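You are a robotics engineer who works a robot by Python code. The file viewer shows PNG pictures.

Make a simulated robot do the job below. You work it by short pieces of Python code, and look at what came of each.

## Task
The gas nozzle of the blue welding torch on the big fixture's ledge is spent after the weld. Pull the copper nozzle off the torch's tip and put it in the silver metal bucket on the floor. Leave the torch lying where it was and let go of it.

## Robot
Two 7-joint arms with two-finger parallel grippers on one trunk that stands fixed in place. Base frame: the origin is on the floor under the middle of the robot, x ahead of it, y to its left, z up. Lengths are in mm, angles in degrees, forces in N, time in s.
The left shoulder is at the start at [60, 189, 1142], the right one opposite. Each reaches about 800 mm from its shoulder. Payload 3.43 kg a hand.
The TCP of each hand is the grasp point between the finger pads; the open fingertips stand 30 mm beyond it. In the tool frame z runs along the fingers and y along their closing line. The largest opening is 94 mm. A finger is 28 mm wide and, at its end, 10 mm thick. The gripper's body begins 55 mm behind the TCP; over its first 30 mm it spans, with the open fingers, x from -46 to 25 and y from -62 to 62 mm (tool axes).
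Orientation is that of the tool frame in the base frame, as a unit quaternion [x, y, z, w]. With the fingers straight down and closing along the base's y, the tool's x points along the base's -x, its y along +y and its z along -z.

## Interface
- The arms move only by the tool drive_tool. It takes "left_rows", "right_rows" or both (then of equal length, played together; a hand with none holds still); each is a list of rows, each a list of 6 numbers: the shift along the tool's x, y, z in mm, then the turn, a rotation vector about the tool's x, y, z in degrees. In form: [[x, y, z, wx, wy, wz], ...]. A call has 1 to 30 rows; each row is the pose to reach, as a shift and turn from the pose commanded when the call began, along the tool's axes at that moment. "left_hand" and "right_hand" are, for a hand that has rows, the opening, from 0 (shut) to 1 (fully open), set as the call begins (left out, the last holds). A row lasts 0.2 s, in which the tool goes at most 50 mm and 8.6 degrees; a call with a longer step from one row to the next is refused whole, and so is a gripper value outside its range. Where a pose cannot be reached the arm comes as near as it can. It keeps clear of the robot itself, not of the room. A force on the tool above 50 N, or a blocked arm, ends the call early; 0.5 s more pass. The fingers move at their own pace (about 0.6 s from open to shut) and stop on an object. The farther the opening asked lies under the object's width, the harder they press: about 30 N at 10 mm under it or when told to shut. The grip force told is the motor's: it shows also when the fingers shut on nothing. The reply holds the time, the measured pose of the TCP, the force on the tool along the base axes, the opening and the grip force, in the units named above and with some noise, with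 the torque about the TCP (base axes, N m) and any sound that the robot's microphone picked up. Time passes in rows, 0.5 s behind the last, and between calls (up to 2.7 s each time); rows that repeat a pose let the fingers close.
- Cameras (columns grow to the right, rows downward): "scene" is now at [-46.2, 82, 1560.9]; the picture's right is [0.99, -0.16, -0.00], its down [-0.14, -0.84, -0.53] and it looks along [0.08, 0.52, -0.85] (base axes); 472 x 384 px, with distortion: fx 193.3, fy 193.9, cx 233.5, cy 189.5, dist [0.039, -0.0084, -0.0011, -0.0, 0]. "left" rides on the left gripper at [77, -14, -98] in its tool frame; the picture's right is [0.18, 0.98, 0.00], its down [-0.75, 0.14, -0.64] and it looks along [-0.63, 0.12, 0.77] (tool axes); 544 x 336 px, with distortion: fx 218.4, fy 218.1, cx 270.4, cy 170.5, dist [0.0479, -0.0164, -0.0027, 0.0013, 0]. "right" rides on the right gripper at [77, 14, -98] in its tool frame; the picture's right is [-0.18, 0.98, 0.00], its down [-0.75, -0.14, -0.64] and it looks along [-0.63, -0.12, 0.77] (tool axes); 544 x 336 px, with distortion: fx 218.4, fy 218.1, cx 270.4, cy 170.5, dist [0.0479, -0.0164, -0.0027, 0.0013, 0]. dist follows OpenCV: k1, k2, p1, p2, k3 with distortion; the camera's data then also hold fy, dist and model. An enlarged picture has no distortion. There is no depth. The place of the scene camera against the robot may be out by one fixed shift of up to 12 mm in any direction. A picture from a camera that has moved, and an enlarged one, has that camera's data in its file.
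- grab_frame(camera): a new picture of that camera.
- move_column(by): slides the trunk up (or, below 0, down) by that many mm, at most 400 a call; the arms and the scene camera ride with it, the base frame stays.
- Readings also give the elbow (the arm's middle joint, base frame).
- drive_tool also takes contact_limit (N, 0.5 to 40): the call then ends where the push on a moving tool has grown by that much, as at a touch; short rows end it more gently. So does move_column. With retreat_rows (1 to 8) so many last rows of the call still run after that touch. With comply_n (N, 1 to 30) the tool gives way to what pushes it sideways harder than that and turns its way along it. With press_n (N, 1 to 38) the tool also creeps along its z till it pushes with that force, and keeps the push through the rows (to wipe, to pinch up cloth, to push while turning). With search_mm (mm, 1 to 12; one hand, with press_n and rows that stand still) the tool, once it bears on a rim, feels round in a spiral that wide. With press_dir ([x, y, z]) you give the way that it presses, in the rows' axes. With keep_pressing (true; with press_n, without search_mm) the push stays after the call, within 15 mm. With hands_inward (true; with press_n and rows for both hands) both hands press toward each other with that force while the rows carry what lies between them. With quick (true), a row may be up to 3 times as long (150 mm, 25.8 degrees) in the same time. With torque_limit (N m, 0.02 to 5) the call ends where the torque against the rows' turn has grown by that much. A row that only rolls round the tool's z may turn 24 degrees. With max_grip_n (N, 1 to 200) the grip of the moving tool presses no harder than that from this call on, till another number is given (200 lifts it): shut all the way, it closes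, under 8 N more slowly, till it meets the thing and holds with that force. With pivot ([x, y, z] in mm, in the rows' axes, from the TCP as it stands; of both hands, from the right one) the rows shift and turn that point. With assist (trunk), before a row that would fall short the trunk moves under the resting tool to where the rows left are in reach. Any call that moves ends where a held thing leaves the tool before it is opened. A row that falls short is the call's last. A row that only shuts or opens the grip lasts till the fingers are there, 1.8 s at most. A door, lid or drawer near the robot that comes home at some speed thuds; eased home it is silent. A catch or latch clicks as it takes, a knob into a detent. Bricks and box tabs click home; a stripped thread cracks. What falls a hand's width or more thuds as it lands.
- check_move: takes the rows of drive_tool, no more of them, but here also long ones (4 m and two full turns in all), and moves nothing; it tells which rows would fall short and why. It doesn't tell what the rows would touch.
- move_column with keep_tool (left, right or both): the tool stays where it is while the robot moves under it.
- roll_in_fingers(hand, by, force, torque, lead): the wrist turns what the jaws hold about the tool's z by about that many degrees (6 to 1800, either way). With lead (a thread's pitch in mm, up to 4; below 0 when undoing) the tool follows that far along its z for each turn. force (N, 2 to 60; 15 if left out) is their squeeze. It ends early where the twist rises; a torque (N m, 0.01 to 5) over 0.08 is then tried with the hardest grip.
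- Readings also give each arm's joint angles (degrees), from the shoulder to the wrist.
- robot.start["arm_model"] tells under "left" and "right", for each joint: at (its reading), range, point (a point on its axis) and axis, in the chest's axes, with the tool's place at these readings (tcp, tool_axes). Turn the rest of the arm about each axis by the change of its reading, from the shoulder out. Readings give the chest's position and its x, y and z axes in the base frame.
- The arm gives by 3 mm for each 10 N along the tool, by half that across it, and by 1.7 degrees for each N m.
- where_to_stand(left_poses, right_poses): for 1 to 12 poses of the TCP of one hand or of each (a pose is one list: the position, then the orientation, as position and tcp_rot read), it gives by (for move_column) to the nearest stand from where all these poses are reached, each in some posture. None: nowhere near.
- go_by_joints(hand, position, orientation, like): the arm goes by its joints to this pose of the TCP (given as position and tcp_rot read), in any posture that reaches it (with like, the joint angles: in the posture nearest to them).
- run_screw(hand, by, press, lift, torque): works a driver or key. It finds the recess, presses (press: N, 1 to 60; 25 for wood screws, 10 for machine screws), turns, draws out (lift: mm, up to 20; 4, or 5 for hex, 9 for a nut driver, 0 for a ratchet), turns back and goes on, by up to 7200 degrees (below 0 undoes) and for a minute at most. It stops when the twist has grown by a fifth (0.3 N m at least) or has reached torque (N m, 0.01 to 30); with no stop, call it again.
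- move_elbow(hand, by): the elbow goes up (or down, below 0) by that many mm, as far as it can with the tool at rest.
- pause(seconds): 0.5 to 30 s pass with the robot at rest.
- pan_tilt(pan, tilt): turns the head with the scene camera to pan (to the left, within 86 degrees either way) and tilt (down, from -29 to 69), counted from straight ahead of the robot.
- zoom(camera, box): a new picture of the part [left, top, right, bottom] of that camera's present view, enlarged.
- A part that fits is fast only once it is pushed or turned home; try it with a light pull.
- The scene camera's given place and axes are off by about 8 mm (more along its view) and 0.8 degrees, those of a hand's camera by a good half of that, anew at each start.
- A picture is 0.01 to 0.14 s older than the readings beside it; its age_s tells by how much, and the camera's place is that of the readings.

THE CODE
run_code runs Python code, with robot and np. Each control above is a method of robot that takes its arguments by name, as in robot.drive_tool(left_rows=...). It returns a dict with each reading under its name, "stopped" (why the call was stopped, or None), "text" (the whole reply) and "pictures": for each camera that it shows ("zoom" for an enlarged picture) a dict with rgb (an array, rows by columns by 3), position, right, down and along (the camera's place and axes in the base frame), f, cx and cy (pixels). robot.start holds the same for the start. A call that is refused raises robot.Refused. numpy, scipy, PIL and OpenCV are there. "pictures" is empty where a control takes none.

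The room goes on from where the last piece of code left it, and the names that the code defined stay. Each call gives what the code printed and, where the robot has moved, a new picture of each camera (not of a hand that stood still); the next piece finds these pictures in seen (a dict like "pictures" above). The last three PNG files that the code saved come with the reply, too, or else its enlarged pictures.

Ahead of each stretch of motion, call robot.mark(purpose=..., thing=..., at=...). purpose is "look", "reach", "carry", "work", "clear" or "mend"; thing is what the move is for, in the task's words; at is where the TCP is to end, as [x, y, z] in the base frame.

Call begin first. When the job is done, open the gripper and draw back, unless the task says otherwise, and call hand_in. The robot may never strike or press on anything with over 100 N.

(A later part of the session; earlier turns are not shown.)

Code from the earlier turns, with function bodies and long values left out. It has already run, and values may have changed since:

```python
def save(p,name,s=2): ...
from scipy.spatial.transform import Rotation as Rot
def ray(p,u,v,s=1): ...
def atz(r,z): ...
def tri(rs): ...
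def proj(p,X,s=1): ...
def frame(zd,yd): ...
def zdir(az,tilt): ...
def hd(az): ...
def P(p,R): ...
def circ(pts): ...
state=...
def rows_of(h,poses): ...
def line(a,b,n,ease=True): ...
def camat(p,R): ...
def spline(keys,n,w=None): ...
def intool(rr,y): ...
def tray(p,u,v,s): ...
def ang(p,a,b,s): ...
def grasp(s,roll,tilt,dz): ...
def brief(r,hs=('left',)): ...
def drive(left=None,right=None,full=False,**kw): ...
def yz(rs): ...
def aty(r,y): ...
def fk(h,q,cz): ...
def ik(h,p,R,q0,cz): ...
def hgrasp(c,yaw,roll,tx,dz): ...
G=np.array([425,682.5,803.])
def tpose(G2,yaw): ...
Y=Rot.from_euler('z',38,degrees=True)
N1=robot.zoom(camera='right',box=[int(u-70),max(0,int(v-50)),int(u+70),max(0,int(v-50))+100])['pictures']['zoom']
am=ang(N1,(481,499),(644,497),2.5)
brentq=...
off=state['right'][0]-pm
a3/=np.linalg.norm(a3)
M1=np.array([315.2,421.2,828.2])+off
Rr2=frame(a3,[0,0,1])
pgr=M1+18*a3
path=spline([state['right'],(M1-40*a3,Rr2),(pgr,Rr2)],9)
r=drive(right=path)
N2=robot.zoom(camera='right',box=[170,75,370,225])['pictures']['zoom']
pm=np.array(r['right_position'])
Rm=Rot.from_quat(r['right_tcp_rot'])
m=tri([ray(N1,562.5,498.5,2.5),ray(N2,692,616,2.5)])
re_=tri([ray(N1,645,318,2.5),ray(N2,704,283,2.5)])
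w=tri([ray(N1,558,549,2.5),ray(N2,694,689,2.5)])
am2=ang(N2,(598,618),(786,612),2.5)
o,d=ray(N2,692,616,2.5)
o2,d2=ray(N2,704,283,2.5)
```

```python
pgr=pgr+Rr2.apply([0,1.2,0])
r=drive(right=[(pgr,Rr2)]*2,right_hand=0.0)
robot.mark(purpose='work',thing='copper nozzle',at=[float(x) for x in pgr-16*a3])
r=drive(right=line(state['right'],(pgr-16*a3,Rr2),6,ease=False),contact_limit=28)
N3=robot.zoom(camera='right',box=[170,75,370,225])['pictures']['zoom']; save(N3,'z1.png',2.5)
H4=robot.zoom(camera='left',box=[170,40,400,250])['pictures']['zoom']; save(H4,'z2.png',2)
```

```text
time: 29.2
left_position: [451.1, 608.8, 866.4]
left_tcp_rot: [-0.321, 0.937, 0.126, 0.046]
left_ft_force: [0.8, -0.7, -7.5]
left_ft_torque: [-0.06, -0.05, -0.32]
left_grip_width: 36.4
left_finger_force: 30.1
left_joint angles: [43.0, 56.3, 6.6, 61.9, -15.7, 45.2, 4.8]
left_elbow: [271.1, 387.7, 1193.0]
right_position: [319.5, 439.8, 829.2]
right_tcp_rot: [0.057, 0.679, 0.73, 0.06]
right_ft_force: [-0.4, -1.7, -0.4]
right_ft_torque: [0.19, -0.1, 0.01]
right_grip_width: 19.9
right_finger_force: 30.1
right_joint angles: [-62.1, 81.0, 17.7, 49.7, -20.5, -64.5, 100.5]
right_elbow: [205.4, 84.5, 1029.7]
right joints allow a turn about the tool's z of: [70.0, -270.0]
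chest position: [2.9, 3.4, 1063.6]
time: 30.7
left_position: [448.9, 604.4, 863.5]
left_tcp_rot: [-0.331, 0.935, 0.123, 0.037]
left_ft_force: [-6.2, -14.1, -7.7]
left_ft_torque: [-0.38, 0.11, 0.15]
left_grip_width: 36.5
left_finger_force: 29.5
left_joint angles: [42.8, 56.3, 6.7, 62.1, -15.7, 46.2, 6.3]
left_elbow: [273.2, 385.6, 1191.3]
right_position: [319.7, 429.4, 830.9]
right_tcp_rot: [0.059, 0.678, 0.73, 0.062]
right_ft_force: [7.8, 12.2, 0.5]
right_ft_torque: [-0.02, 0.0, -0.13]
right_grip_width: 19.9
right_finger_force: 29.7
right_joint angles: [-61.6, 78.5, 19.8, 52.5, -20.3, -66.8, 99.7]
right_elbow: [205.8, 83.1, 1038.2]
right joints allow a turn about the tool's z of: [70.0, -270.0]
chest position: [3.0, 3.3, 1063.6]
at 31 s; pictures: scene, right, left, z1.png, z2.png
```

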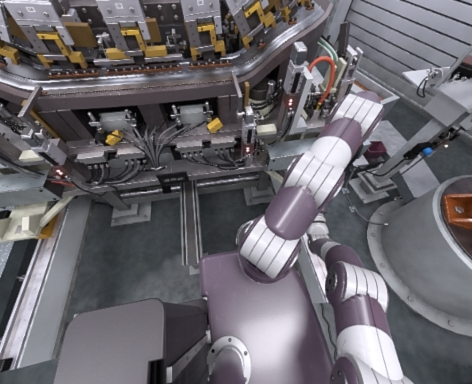

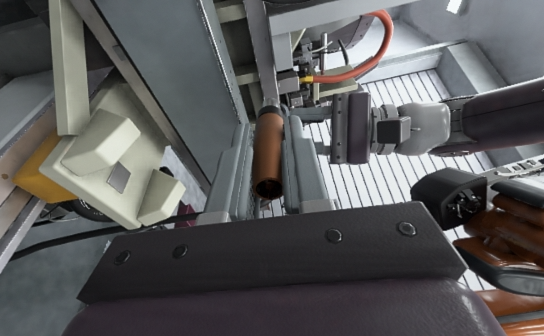

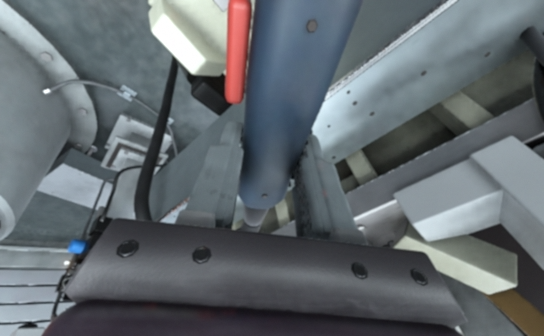

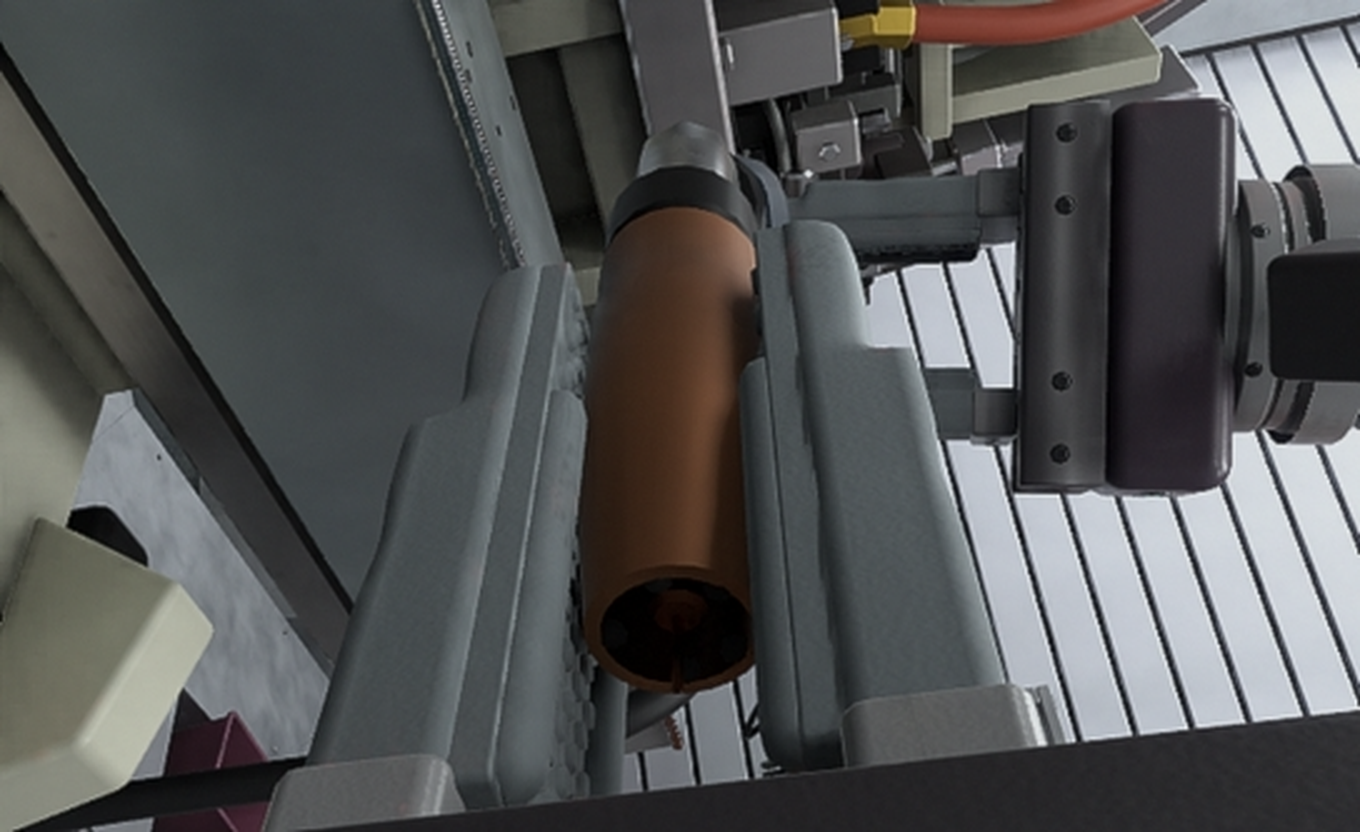

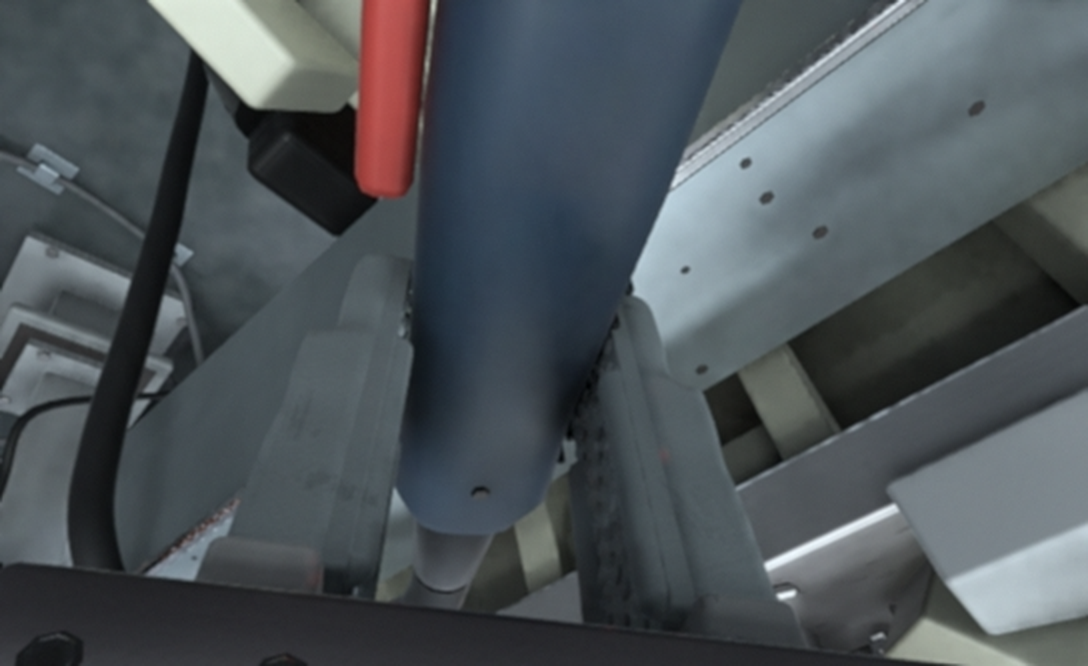

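```python
robot.mark(purpose='work',thing='copper nozzle',at=[float(x) for x in pgr-32*a3])
r=drive(right=line(state['right'],(pgr-32*a3,Rr2),6,ease=False),contact_limit=16)
N4=robot.zoom(camera='right',box=[170,75,370,225])['pictures']['zoom']; save(N4,'z1.png',2.5)
H5=robot.zoom(camera='left',box=[170,40,400,250])['pictures']['zoom']; save(H5,'z2.png',2)
```

```text
time: 32.2
left_position: [452.0, 608.8, 865.2]
left_tcp_rot: [-0.323, 0.937, 0.128, 0.045]
left_ft_force: [-0.6, -1.2, -7.0]
left_ft_torque: [-0.07, 0.08, -0.42]
left_grip_width: 36.3
left_finger_force: 29.4
left_joint angles: [42.9, 56.3, 6.7, 61.9, -16.2, 45.2, 5.6]
left_elbow: [271.4, 386.5, 1190.1]
right_position: [315.2, 408.7, 827.0]
right_tcp_rot: [0.057, 0.68, 0.729, 0.06]
right_ft_force: [0.7, -0.1, -0.4]
right_ft_torque: [-0.04, -0.01, -0.04]
right_grip_width: 19.6
right_finger_force: 30.4
right_joint angles: [-60.8, 75.1, 23.3, 57.1, -20.8, -70.9, 98.5]
right_elbow: [207.0, 79.8, 1045.0]
right joints allow a turn about the tool's z of: [70.0, -270.0]
chest position: [2.8, 3.3, 1063.6]
heard: pop
at 32 s; pictures: scene, right, left, z1.png, z2.png
```

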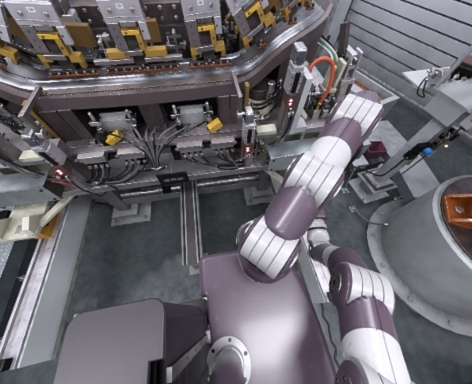

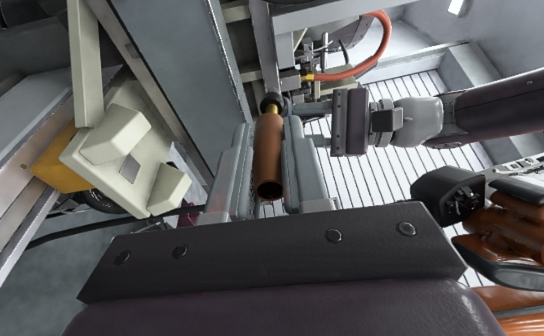

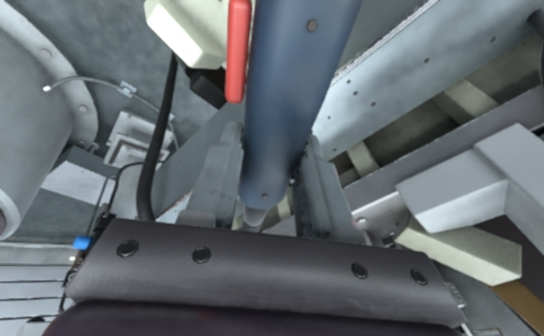

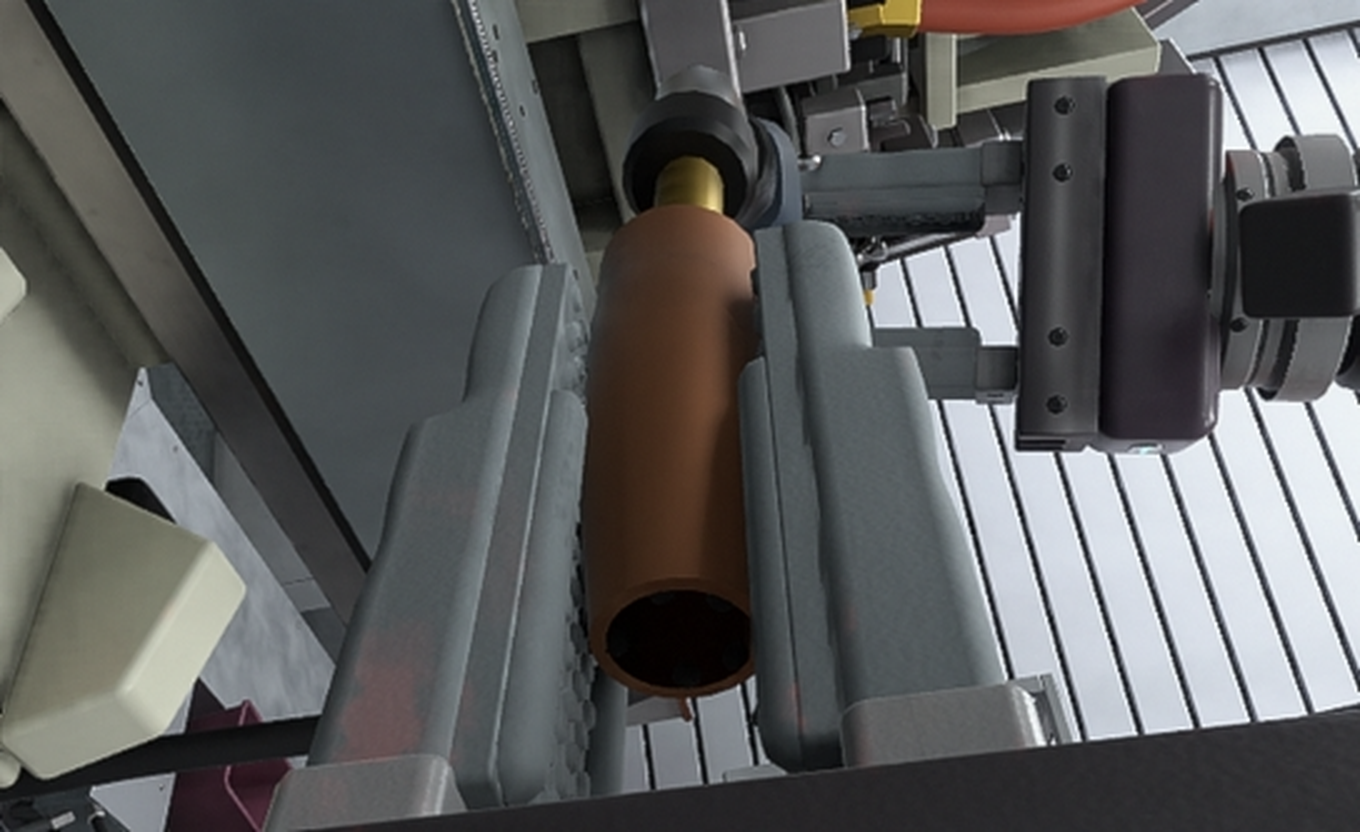

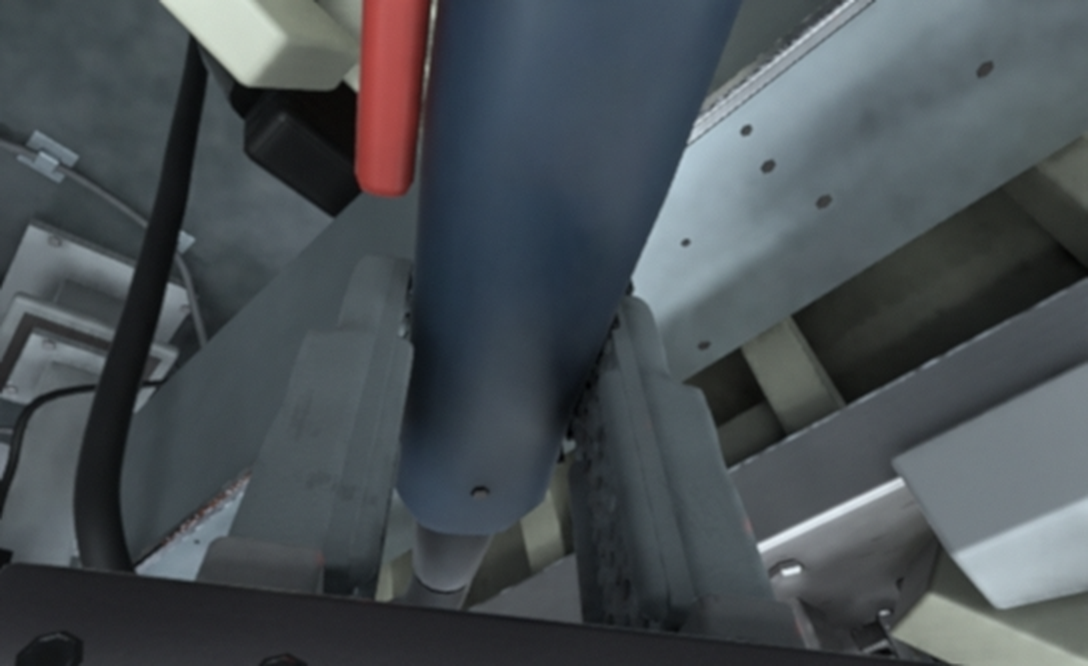

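```python
robot.mark(purpose='work',thing='copper nozzle',at=[float(x) for x in pgr-100*a3])
r=drive(right=line(state['right'],(pgr-100*a3,Rr2),6))
N5=robot.zoom(camera='right',box=[190,45,350,205])['pictures']['zoom']; save(N5,'z1.png',2.5)
```

```text
time: 33.9
left_position: [452.2, 608.9, 864.9]
left_tcp_rot: [-0.324, 0.936, 0.129, 0.045]
left_ft_force: [-0.4, -1.4, -7.4]
left_ft_torque: [-0.04, 0.0, -0.29]
left_grip_width: 36.3
left_finger_force: 29.7
left_joint angles: [42.9, 56.3, 6.7, 61.9, -16.2, 45.1, 5.7]
left_elbow: [271.4, 386.5, 1190.1]
right_position: [303.9, 341.1, 823.1]
right_tcp_rot: [0.057, 0.68, 0.729, 0.06]
right_ft_force: [-1.4, 0.0, -0.3]
right_ft_torque: [-0.02, 0.05, -0.04]
right_grip_width: 19.6
right_finger_force: 29.9
right_joint angles: [-57.4, 66.2, 32.7, 69.2, -23.3, -83.2, 94.7]
right_elbow: [222.6, 61.6, 1066.9]
right joints allow a turn about the tool's z of: [70.0, -270.0]
chest position: [2.9, 3.1, 1063.6]
at 34 s; pictures: scene, right, z1.png
```

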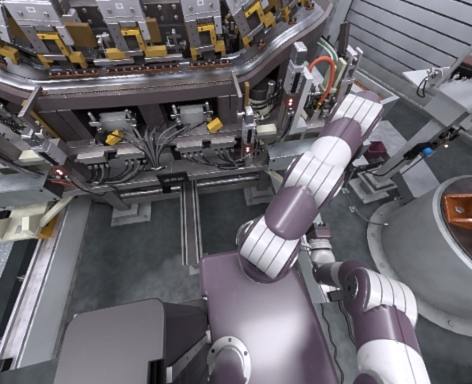

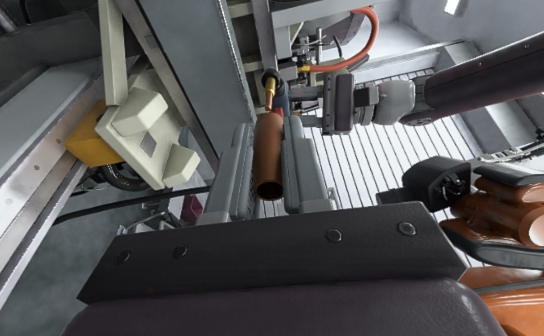

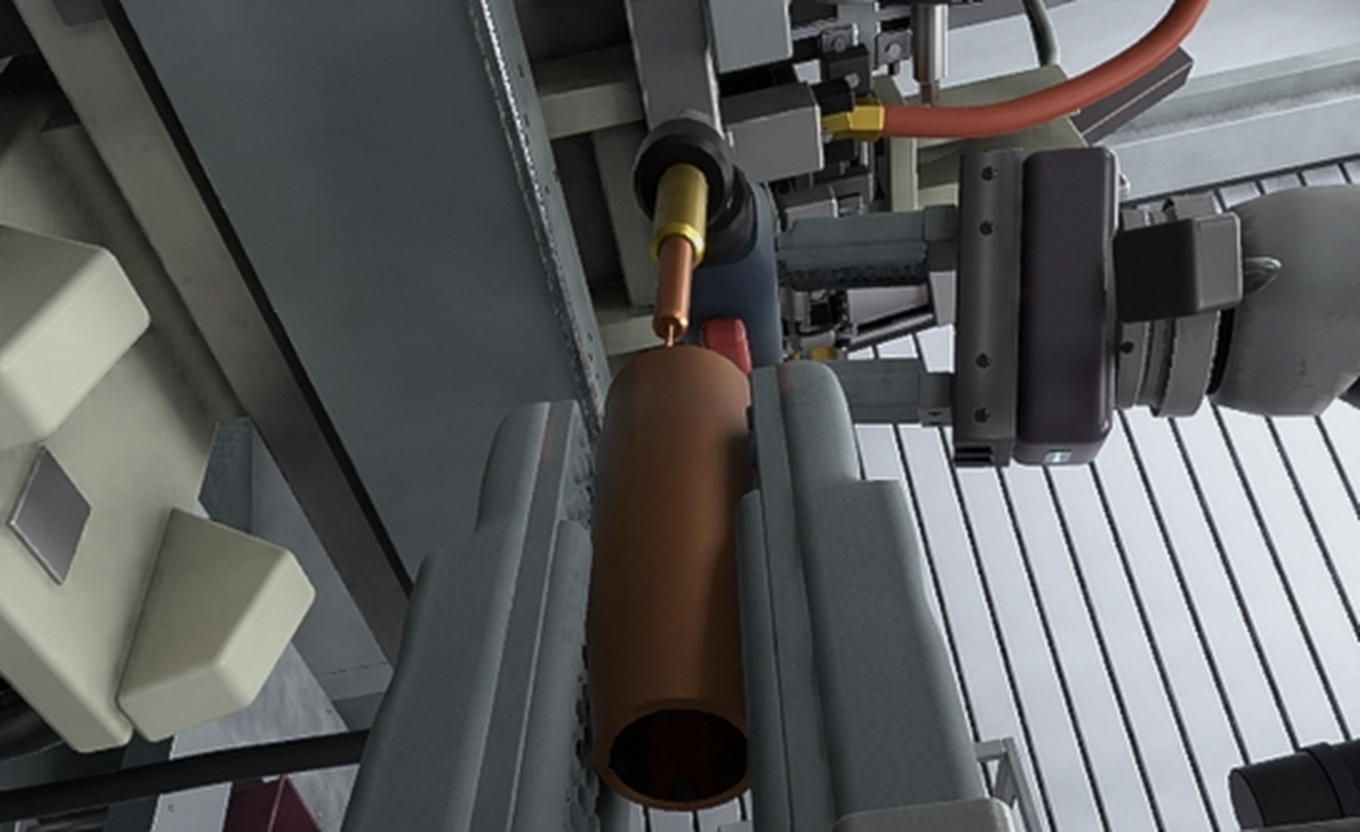

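```python
Gp=G+np.array([13,6,0])
over=tpose(Gp+[0,-3,16],-0.5);down=tpose(Gp+[0,0,-1.5],-0.5)
path=spline([state['left'],tpose([442,648,845],18),tpose(Gp+[0,-12,32],1.5),over],12)
print(robot.check_move(left_rows=rows_of('left',path+[down]))['text'])
robot.mark(purpose='carry',thing='blue welding torch',at=[float(x) for x in down[0]])
chk=robot.check_move(left_rows=rows_of('left',path+[down]))['text']
if 'every row' in chk:
    r=drive(left=path)
    if r['stopped'] is None:
        r=drive(left=line(state['left'],down,7,ease=False),contact_limit=7)
    K1=robot.grab_frame(camera='left')['pictures']['left']; save(K1,'l.png',2.5)
    K2=robot.zoom(camera='right',box=[190,0,330,130])['pictures']['zoom']; save(K2,'z1.png',2.5)
    K3=robot.zoom(camera='scene',box=[245,95,385,195])['pictures']['zoom']; save(K3,'z2.png',2.5)
```

```text
every row is in reach
time: 36.7
left_position: [432.2, 682.2, 839.0]
left_tcp_rot: [0.0, 0.99, 0.107, 0.086]
left_ft_force: [0.2, 0.0, -7.6]
left_ft_torque: [0.0, -0.03, -0.05]
left_grip_width: 36.3
left_finger_force: 29.7
left_joint angles: [53.0, 67.0, 2.8, 50.7, 0.7, 43.3, -53.5]
left_elbow: [244.7, 431.2, 1148.4]
left joints allow a turn about the tool's z of: [110.0, -220.0]
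chest position: [2.1, 4.3, 1061.8]
time: 38.9
left_position: [432.4, 683.7, 826.9]
left_tcp_rot: [0.0, 0.99, 0.109, 0.085]
left_ft_force: [-0.1, -2.1, -4.3]
left_ft_torque: [0.14, -0.06, 0.01]
left_grip_width: 36.3
left_finger_force: 29.9
left_joint angles: [53.0, 69.5, 2.5, 48.6, 0.3, 43.3, -53.3]
left_elbow: [245.7, 436.7, 1137.5]
left joints allow a turn about the tool's z of: [110.0, -220.0]
chest position: [1.5, 3.9, 1061.9]
stopped in row 7 (left hand): the force on the tool changed by as much as was asked; the commanded pose now lies on the row's line, as far along as the tool got
at 39 s; pictures: scene, left, l.png, z1.png, z2.png
```

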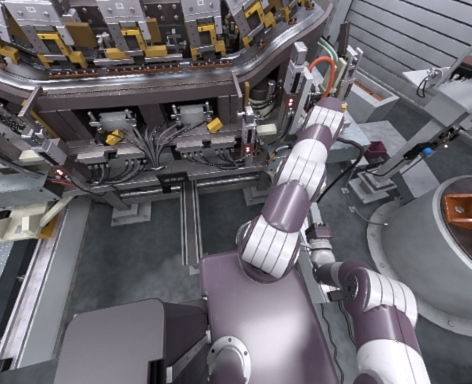

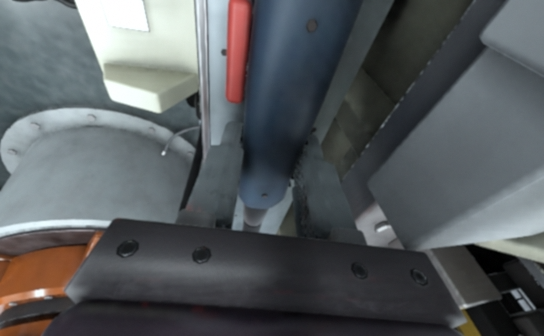

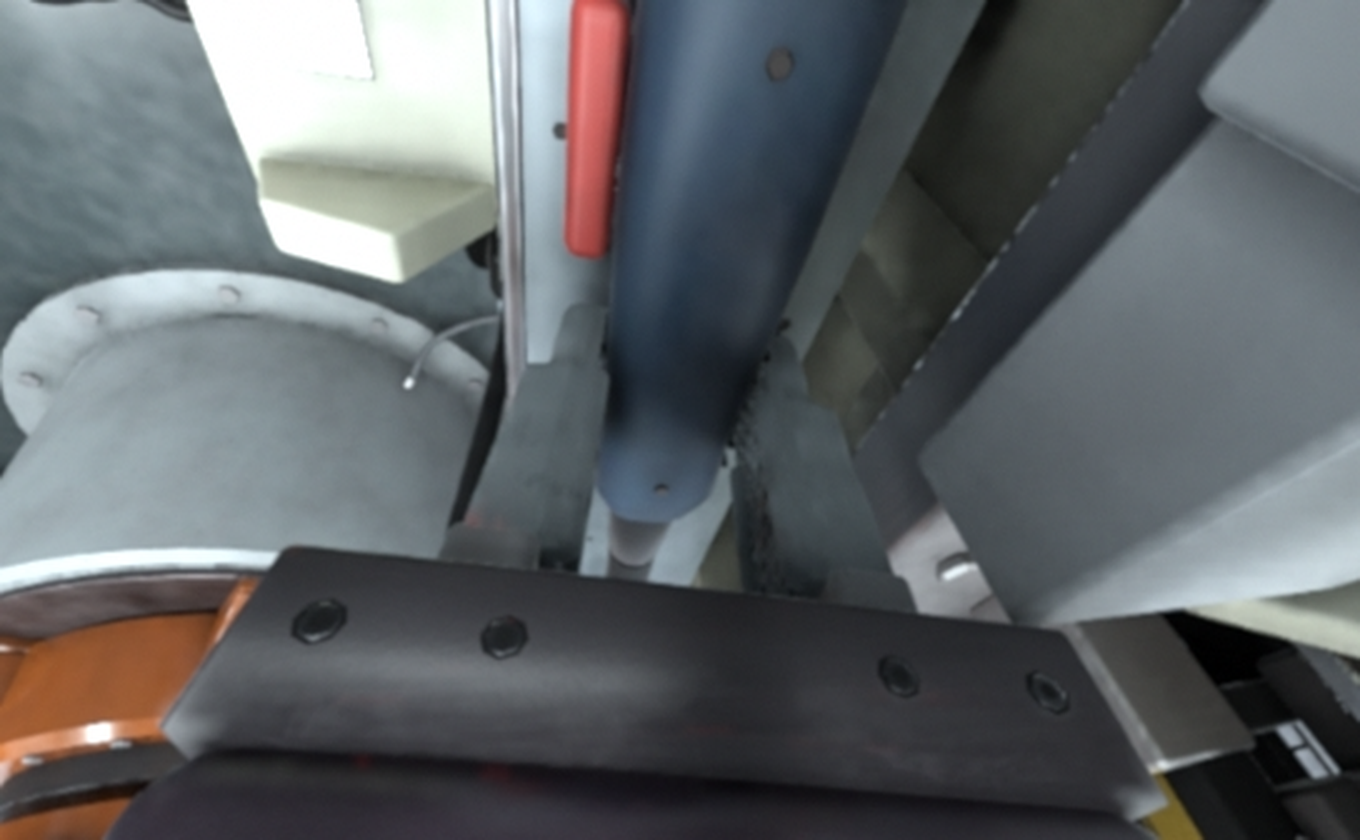

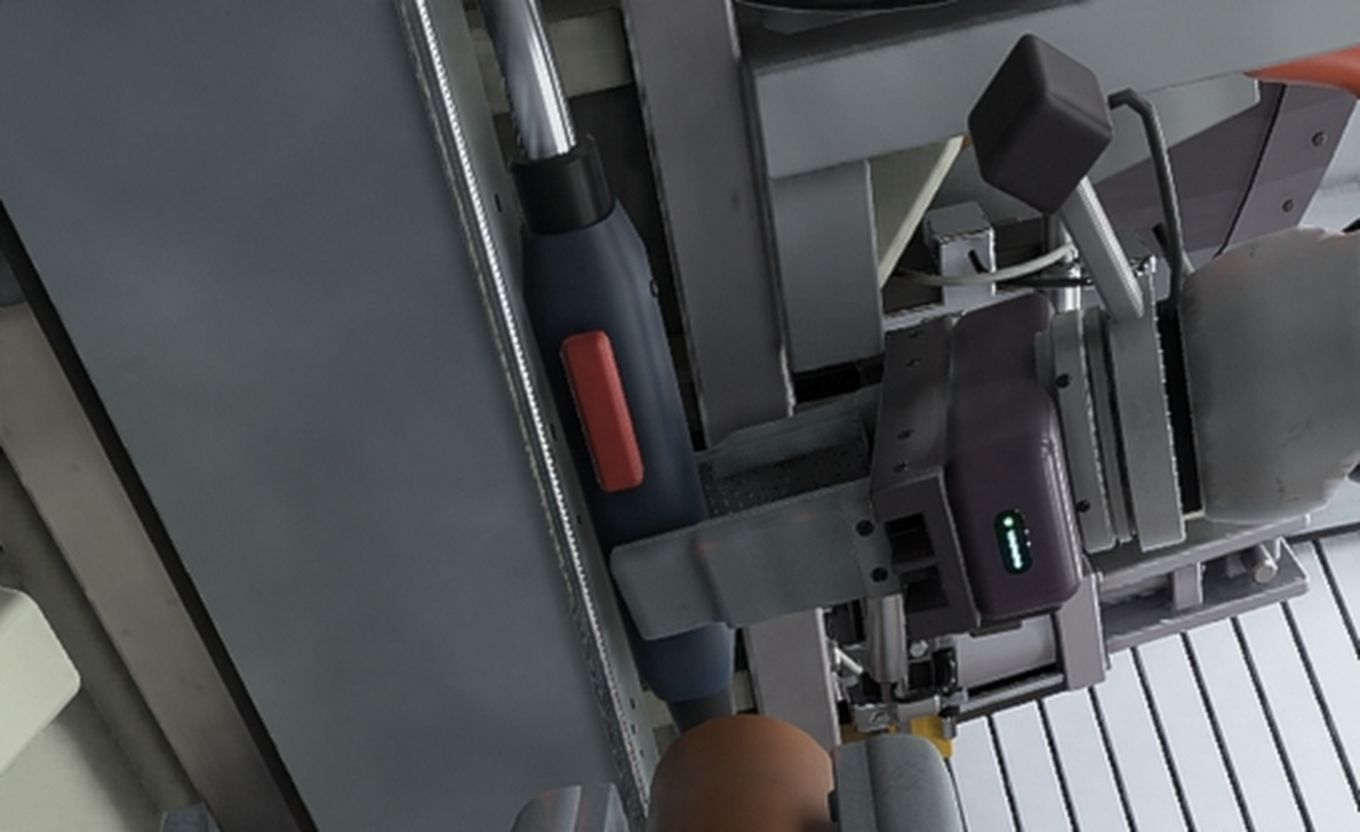

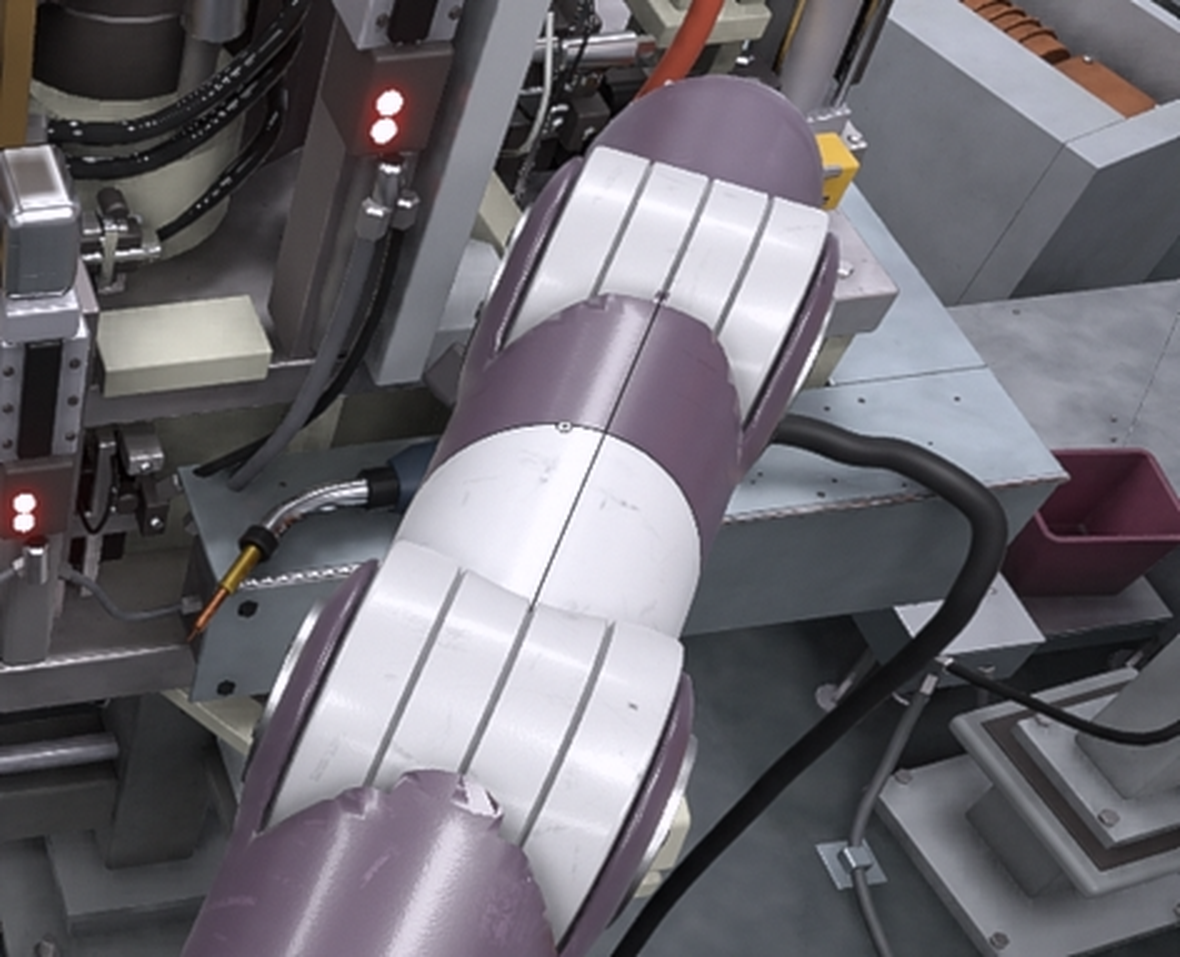

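```python
p1,R1=state['left']
tg=(p1+np.array([0,-5.5,-5.0]),R1)
robot.mark(purpose='carry',thing='blue welding torch',at=[float(x) for x in tg[0]])
r=drive(left=[(p1+[0,-3,-1],R1),(p1+[0,-5,-3],R1),tg],contact_limit=9)
K4=robot.zoom(camera='right',box=[190,0,330,130])['pictures']['zoom']; save(K4,'z1.png',2.5)
```

```text
time: 39.8
left_position: [433.1, 679.4, 821.6]
left_tcp_rot: [0.003, 0.991, 0.106, 0.084]
left_ft_force: [-0.6, 2.2, -1.3]
left_ft_torque: [0.07, 0.15, -0.12]
left_grip_width: 36.3
left_finger_force: 29.4
left_joint angles: [52.6, 68.8, 3.1, 49.7, 0.3, 42.8, -53.2]
left_elbow: [248.7, 436.4, 1138.3]
left joints allow a turn about the tool's z of: [120.0, -220.0]
chest position: [1.4, 4.1, 1062.0]
at 40 s; pictures: scene, left, z1.png
```

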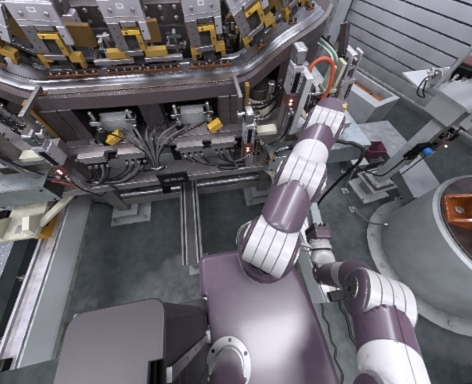

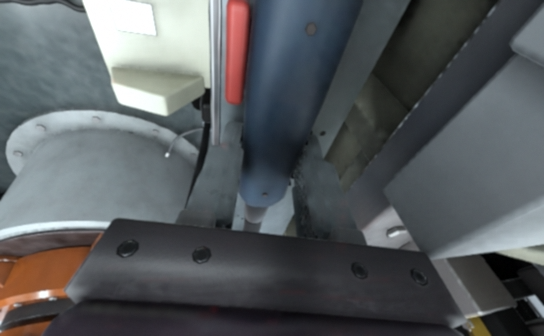

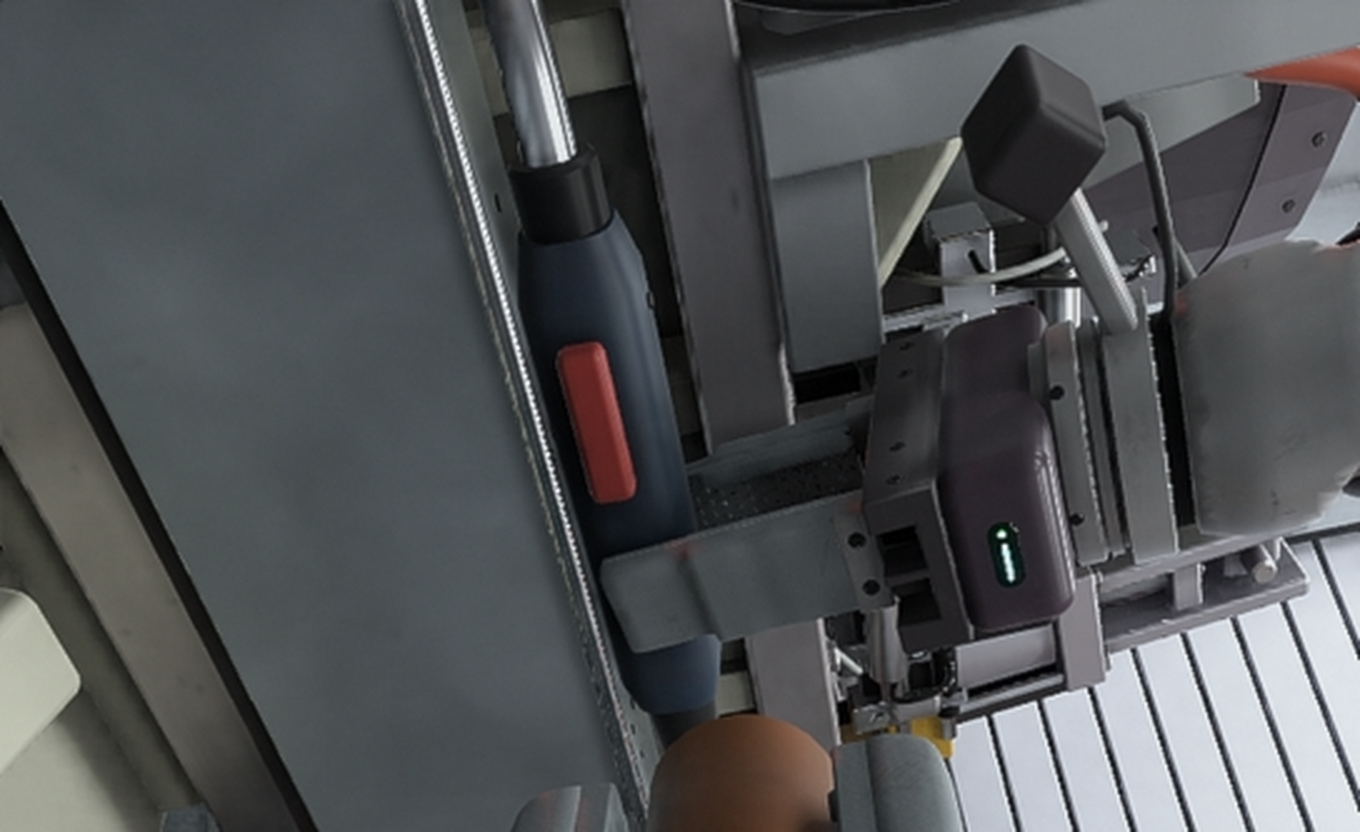

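```python
p1,R1=state['left']
robot.mark(purpose='clear',thing='blue welding torch',at=[10,460,990])
r=drive(left=[(p1+[0,-0.5,0.5],R1)],left_hand=0.52)
K5=robot.zoom(camera='right',box=[190,0,330,130])['pictures']['zoom']; save(K5,'z1.png',2)
# plan the right hand's bucket pose
bc=np.array([199,437.])
def br(z): return 100+(131-100)*z/285
gpts=np.array([[x,y,z] for x in(-46,25) for y in(-54,54) for z in(-55,-85,-112)]+[[77+dx,14+dy,-98+dz] for dx in(-10,35) for dy in(-18,18) for dz in(-30,10)]+[[42*np.cos(a)-5,42*np.sin(a),z] for a in np.linspace(0,6.28,13) for z in(-125,-160,-205,-240)])
def bclear(p,R):
    W=p+R.apply(gpts);rad=np.linalg.norm(W[:,:2]-bc,axis=1)
    return np.where(W[:,2]<290,br(W[:,2])-rad,np.hypot(W[:,2]-290,np.maximum(0,131-rad))).min()
qr=np.array(r['right_joint angles'])
res=[]
for p in ([228,415,165],[232,430,165],[236,445,165],[232,430,145],[238,450,145],[240,460,135]):
  for t in (20,28,35):
    for yy in (164,134,104,74):
        R=frame(zdir(76,t),hd(yy));q,e=ik('right',np.array(p),R,np.array([-74,80,5,40,0,25,164-yy+0.]),430)
        res.append((bclear(np.array(p),R),p,t,yy,q.round(),round(e,1)))
for x in sorted([x for x in res if x[5]<0.5],key=lambda x:-x[0])[:24]: print(round(x[0]),*x[1:])
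```

```text
time: 41.9
left_position: [432.9, 678.5, 822.8]
left_tcp_rot: [0.003, 0.991, 0.105, 0.085]
left_ft_force: [0.3, 0.6, 1.3]
left_ft_torque: [0.0, -0.01, 0.01]
left_grip_width: 48.3
left_finger_force: 0.0
left_joint angles: [52.8, 68.6, 3.4, 50.1, 0.8, 42.2, -53.6]
left_elbow: [249.0, 435.0, 1135.8]
left joints allow a turn about the tool's z of: [120.0, -220.0]
chest position: [1.4, 3.7, 1062.0]
20 [236, 445, 165] 20 74 [-74.  89.  -6.  27.   1.  51.  90.] 0.0
19 [236, 445, 165] 20 104 [-74.  89.  -6.  27.   1.  51.  58.] 0.0
18 [240, 460, 135] 28 74 [-74.  88.  -2.  31.   1.  35.  90.] 0.0
15 [240, 460, 135] 28 104 [-74.  88.  -2.  31.   1.  35.  56.] 0.0
12 [236, 445, 165] 28 104 [-74.  74.   5.  44.   2.  29.  56.] 0.0
12 [238, 450, 145] 28 74 [-74.  80.   3.  39.   2.  30.  89.] 0.0
12 [238, 450, 145] 28 104 [-74.  80.   3.  39.   2.  30.  56.] 0.0
12 [232, 430, 165] 20 104 [-74.  78.   1.  40.   1.  42.  58.] 0.0
11 [236, 445, 165] 28 74 [-74.  74.   5.  44.   2.  29.  89.] 0.0
9 [232, 430, 145] 20 104 [-74.  81.   1.  38.   1.  41.  58.] 0.0
9 [232, 430, 165] 20 74 [-74.  78.   1.  40.   1.  42.  90.] 0.0
7 [232, 430, 145] 20 74 [-74.  81.   1.  38.   1.  41.  90.] 0.0
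6 [236, 445, 165] 20 134 [-74.  89.  -6.  27.   1.  51.  28.] 0.0
5 [240, 460, 135] 28 134 [-74.  88.  -2.  31.   1.  35.  26.] 0.0
3 [240, 460, 135] 35 104 [-74.  79.   7.  41.   3.  19.  53.] 0.0
3 [236, 445, 165] 35 74 [-74.  68.  11.  51.   4.  15.  87.] 0.0
2 [236, 445, 165] 35 104 [-74.  68.  11.  51.   4.  15.  52.] 0.0
1 [240, 460, 135] 35 74 [-74.  79.   7.  41.   3.  19.  88.] 0.0
0 [238, 450, 145] 35 104 [-74.  73.  10.  46.   4.  16.  52.] 0.0
0 [228, 415, 165] 20 104 [-74.  71.   5.  48.   1.  36.  58.] 0.0
-1 [232, 430, 165] 28 104 [-74.  69.   9.  50.   2.  24.  56.] 0.0
-1 [232, 430, 165] 28 74 [-74.  69.   9.  50.   2.  24.  89.] 0.0
-3 [232, 430, 145] 28 104 [-74.  72.   9.  48.   2.  23.  55.] 0.0
-3 [228, 415, 165] 20 74 [-74.  71.   5.  48.   1.  36.  90.] 0.0
at 42 s; pictures: scene, left, z1.png
```

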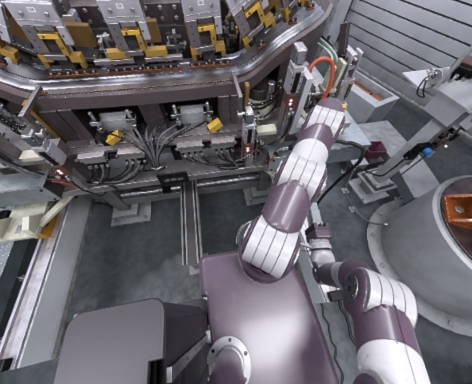

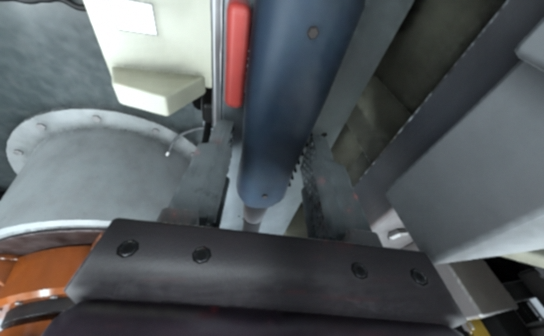

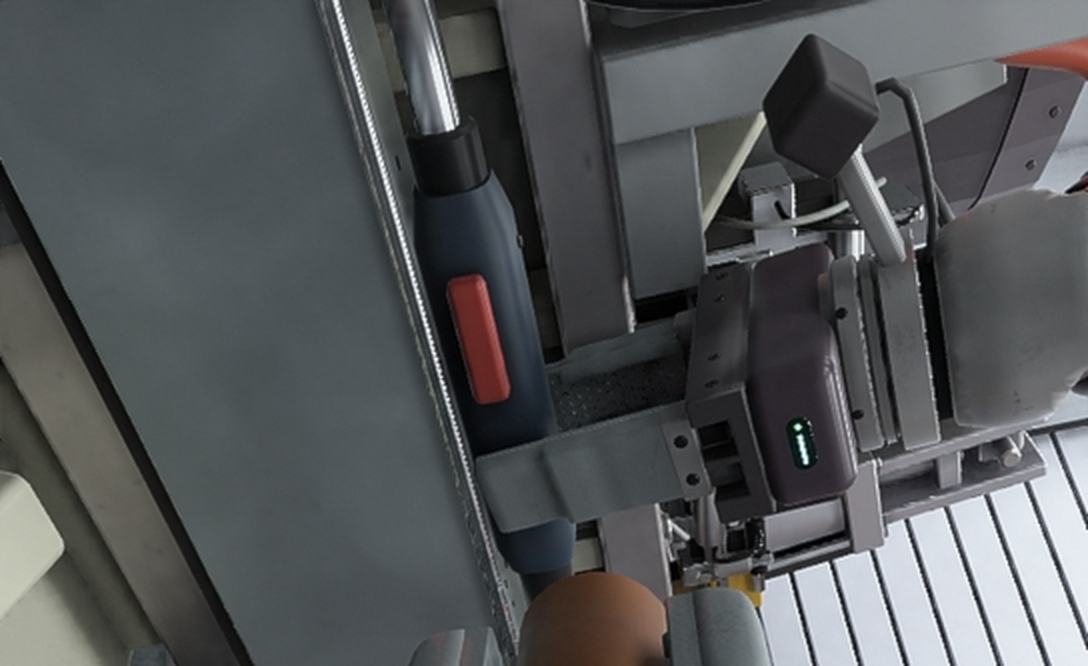

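```python
p1,R1=state['left']
Rp=frame(zdir(0,20),hd(90));pp=np.array([10,460,990.])
Rmid=R1*Rot.from_rotvec((R1.inv()*Rp).as_rotvec()*0.5)
path=spline([state['left'],(p1-55*R1.apply([0,0,1]),R1),([330,580,945],Rmid),(pp,Rp)],17,w=[1.6,1,1])
chk=robot.check_move(left_rows=rows_of('left',path))['text'];print(chk,[round(np.linalg.norm(b[0]-a[0])) for a,b in zip([state['left']]+path,path)])
q=np.array(r['left_joint angles'])
for p,R in path:
    q,e=ik('left',p,R,q,1062);print(p.round(),q.round(),round(e,1))
if 'every row' in chk:
    r=drive(left=path)
    K6=robot.zoom(camera='scene',box=[245,95,385,195])['pictures']['zoom']; save(K6,'z2.png',2.5)
    K7=robot.grab_frame(camera='left')['pictures']['left']; save(K7,'l.png',2.5)
    K8=robot.zoom(camera='scene',box=[200,180,340,300])['pictures']['zoom']; save(K8,'z3.png',2.5)
```

```text
every row is in reach [13, 16, 19, 22, 36, 46, 45, 38, 40, 40, 40, 40, 38, 36, 32, 28, 22]
[432. 677. 835.] [ 53.  67.   3.  51.   0.  43. -53.] 0.0
[430. 674. 851.] [ 53.  64.   3.  53.   0.  43. -53.] 0.0
[425. 669. 868.] [ 53.  60.   4.  56.   0.  43. -53.] 0.0
[417. 659. 887.] [ 53.  55.   5.  61.   1.  43. -54.] 0.0
[398. 638. 908.] [ 54.  47.   8.  70.   4.  40. -57.] 0.0
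[368. 610. 928.] [ 56.  37.  11.  81.  10.  38. -63.] 0.0
[335. 584. 943.] [ 59.  29.  13.  90.  16.  36. -71.] 0.0
[304. 564. 953.] [ 62.  22.  15.  97.  20.  36. -77.] 0.0
[270. 546. 961.] [ 66.  16.  16. 103.  23.  36. -84.] 0.0
[234. 528. 969.] [ 71.  11.  18. 108.  26.  37. -91.] 0.0
[198. 512. 975.] [ 77.   6.  19. 113.  28.  40. -98.] 0.0
[161. 498. 981.] [  84.    3.   19.  116.   28.   42. -105.] 0.0
[125. 486. 985.] [  91.    0.   19.  118.   28.   45. -111.] 0.0
[ 91. 477. 987.] [  98.   -1.   19.  119.   27.   48. -117.] 0.0
[ 60. 469. 989.] [ 104.   -1.   19.  119.   25.   51. -122.] 0.0
[ 32. 464. 990.] [ 110.   -1.   19.  118.   24.   53. -126.] 0.0
[ 10. 460. 990.] [ 114.    0.   19.  117.   23.   54. -129.] 0.0
time: 46.3
left_position: [8.7, 464.5, 991.3]
left_tcp_rot: [0.001, 0.985, -0.001, 0.174]
left_ft_force: [0.1, 0.2, -0.1]
left_ft_torque: [0.0, -0.02, -0.01]
left_grip_width: 48.2
left_finger_force: 0.0
left_joint angles: [113.8, -0.5, 21.7, 115.2, 22.6, 54.2, -129.1]
left_elbow: [24.4, 269.8, 1360.0]
left joints allow a turn about the tool's z of: [40.0, -300.0]
chest position: [-1.0, 1.7, 1061.9]
at 46 s; pictures: scene, left, z2.png, l.png, z3.png
```

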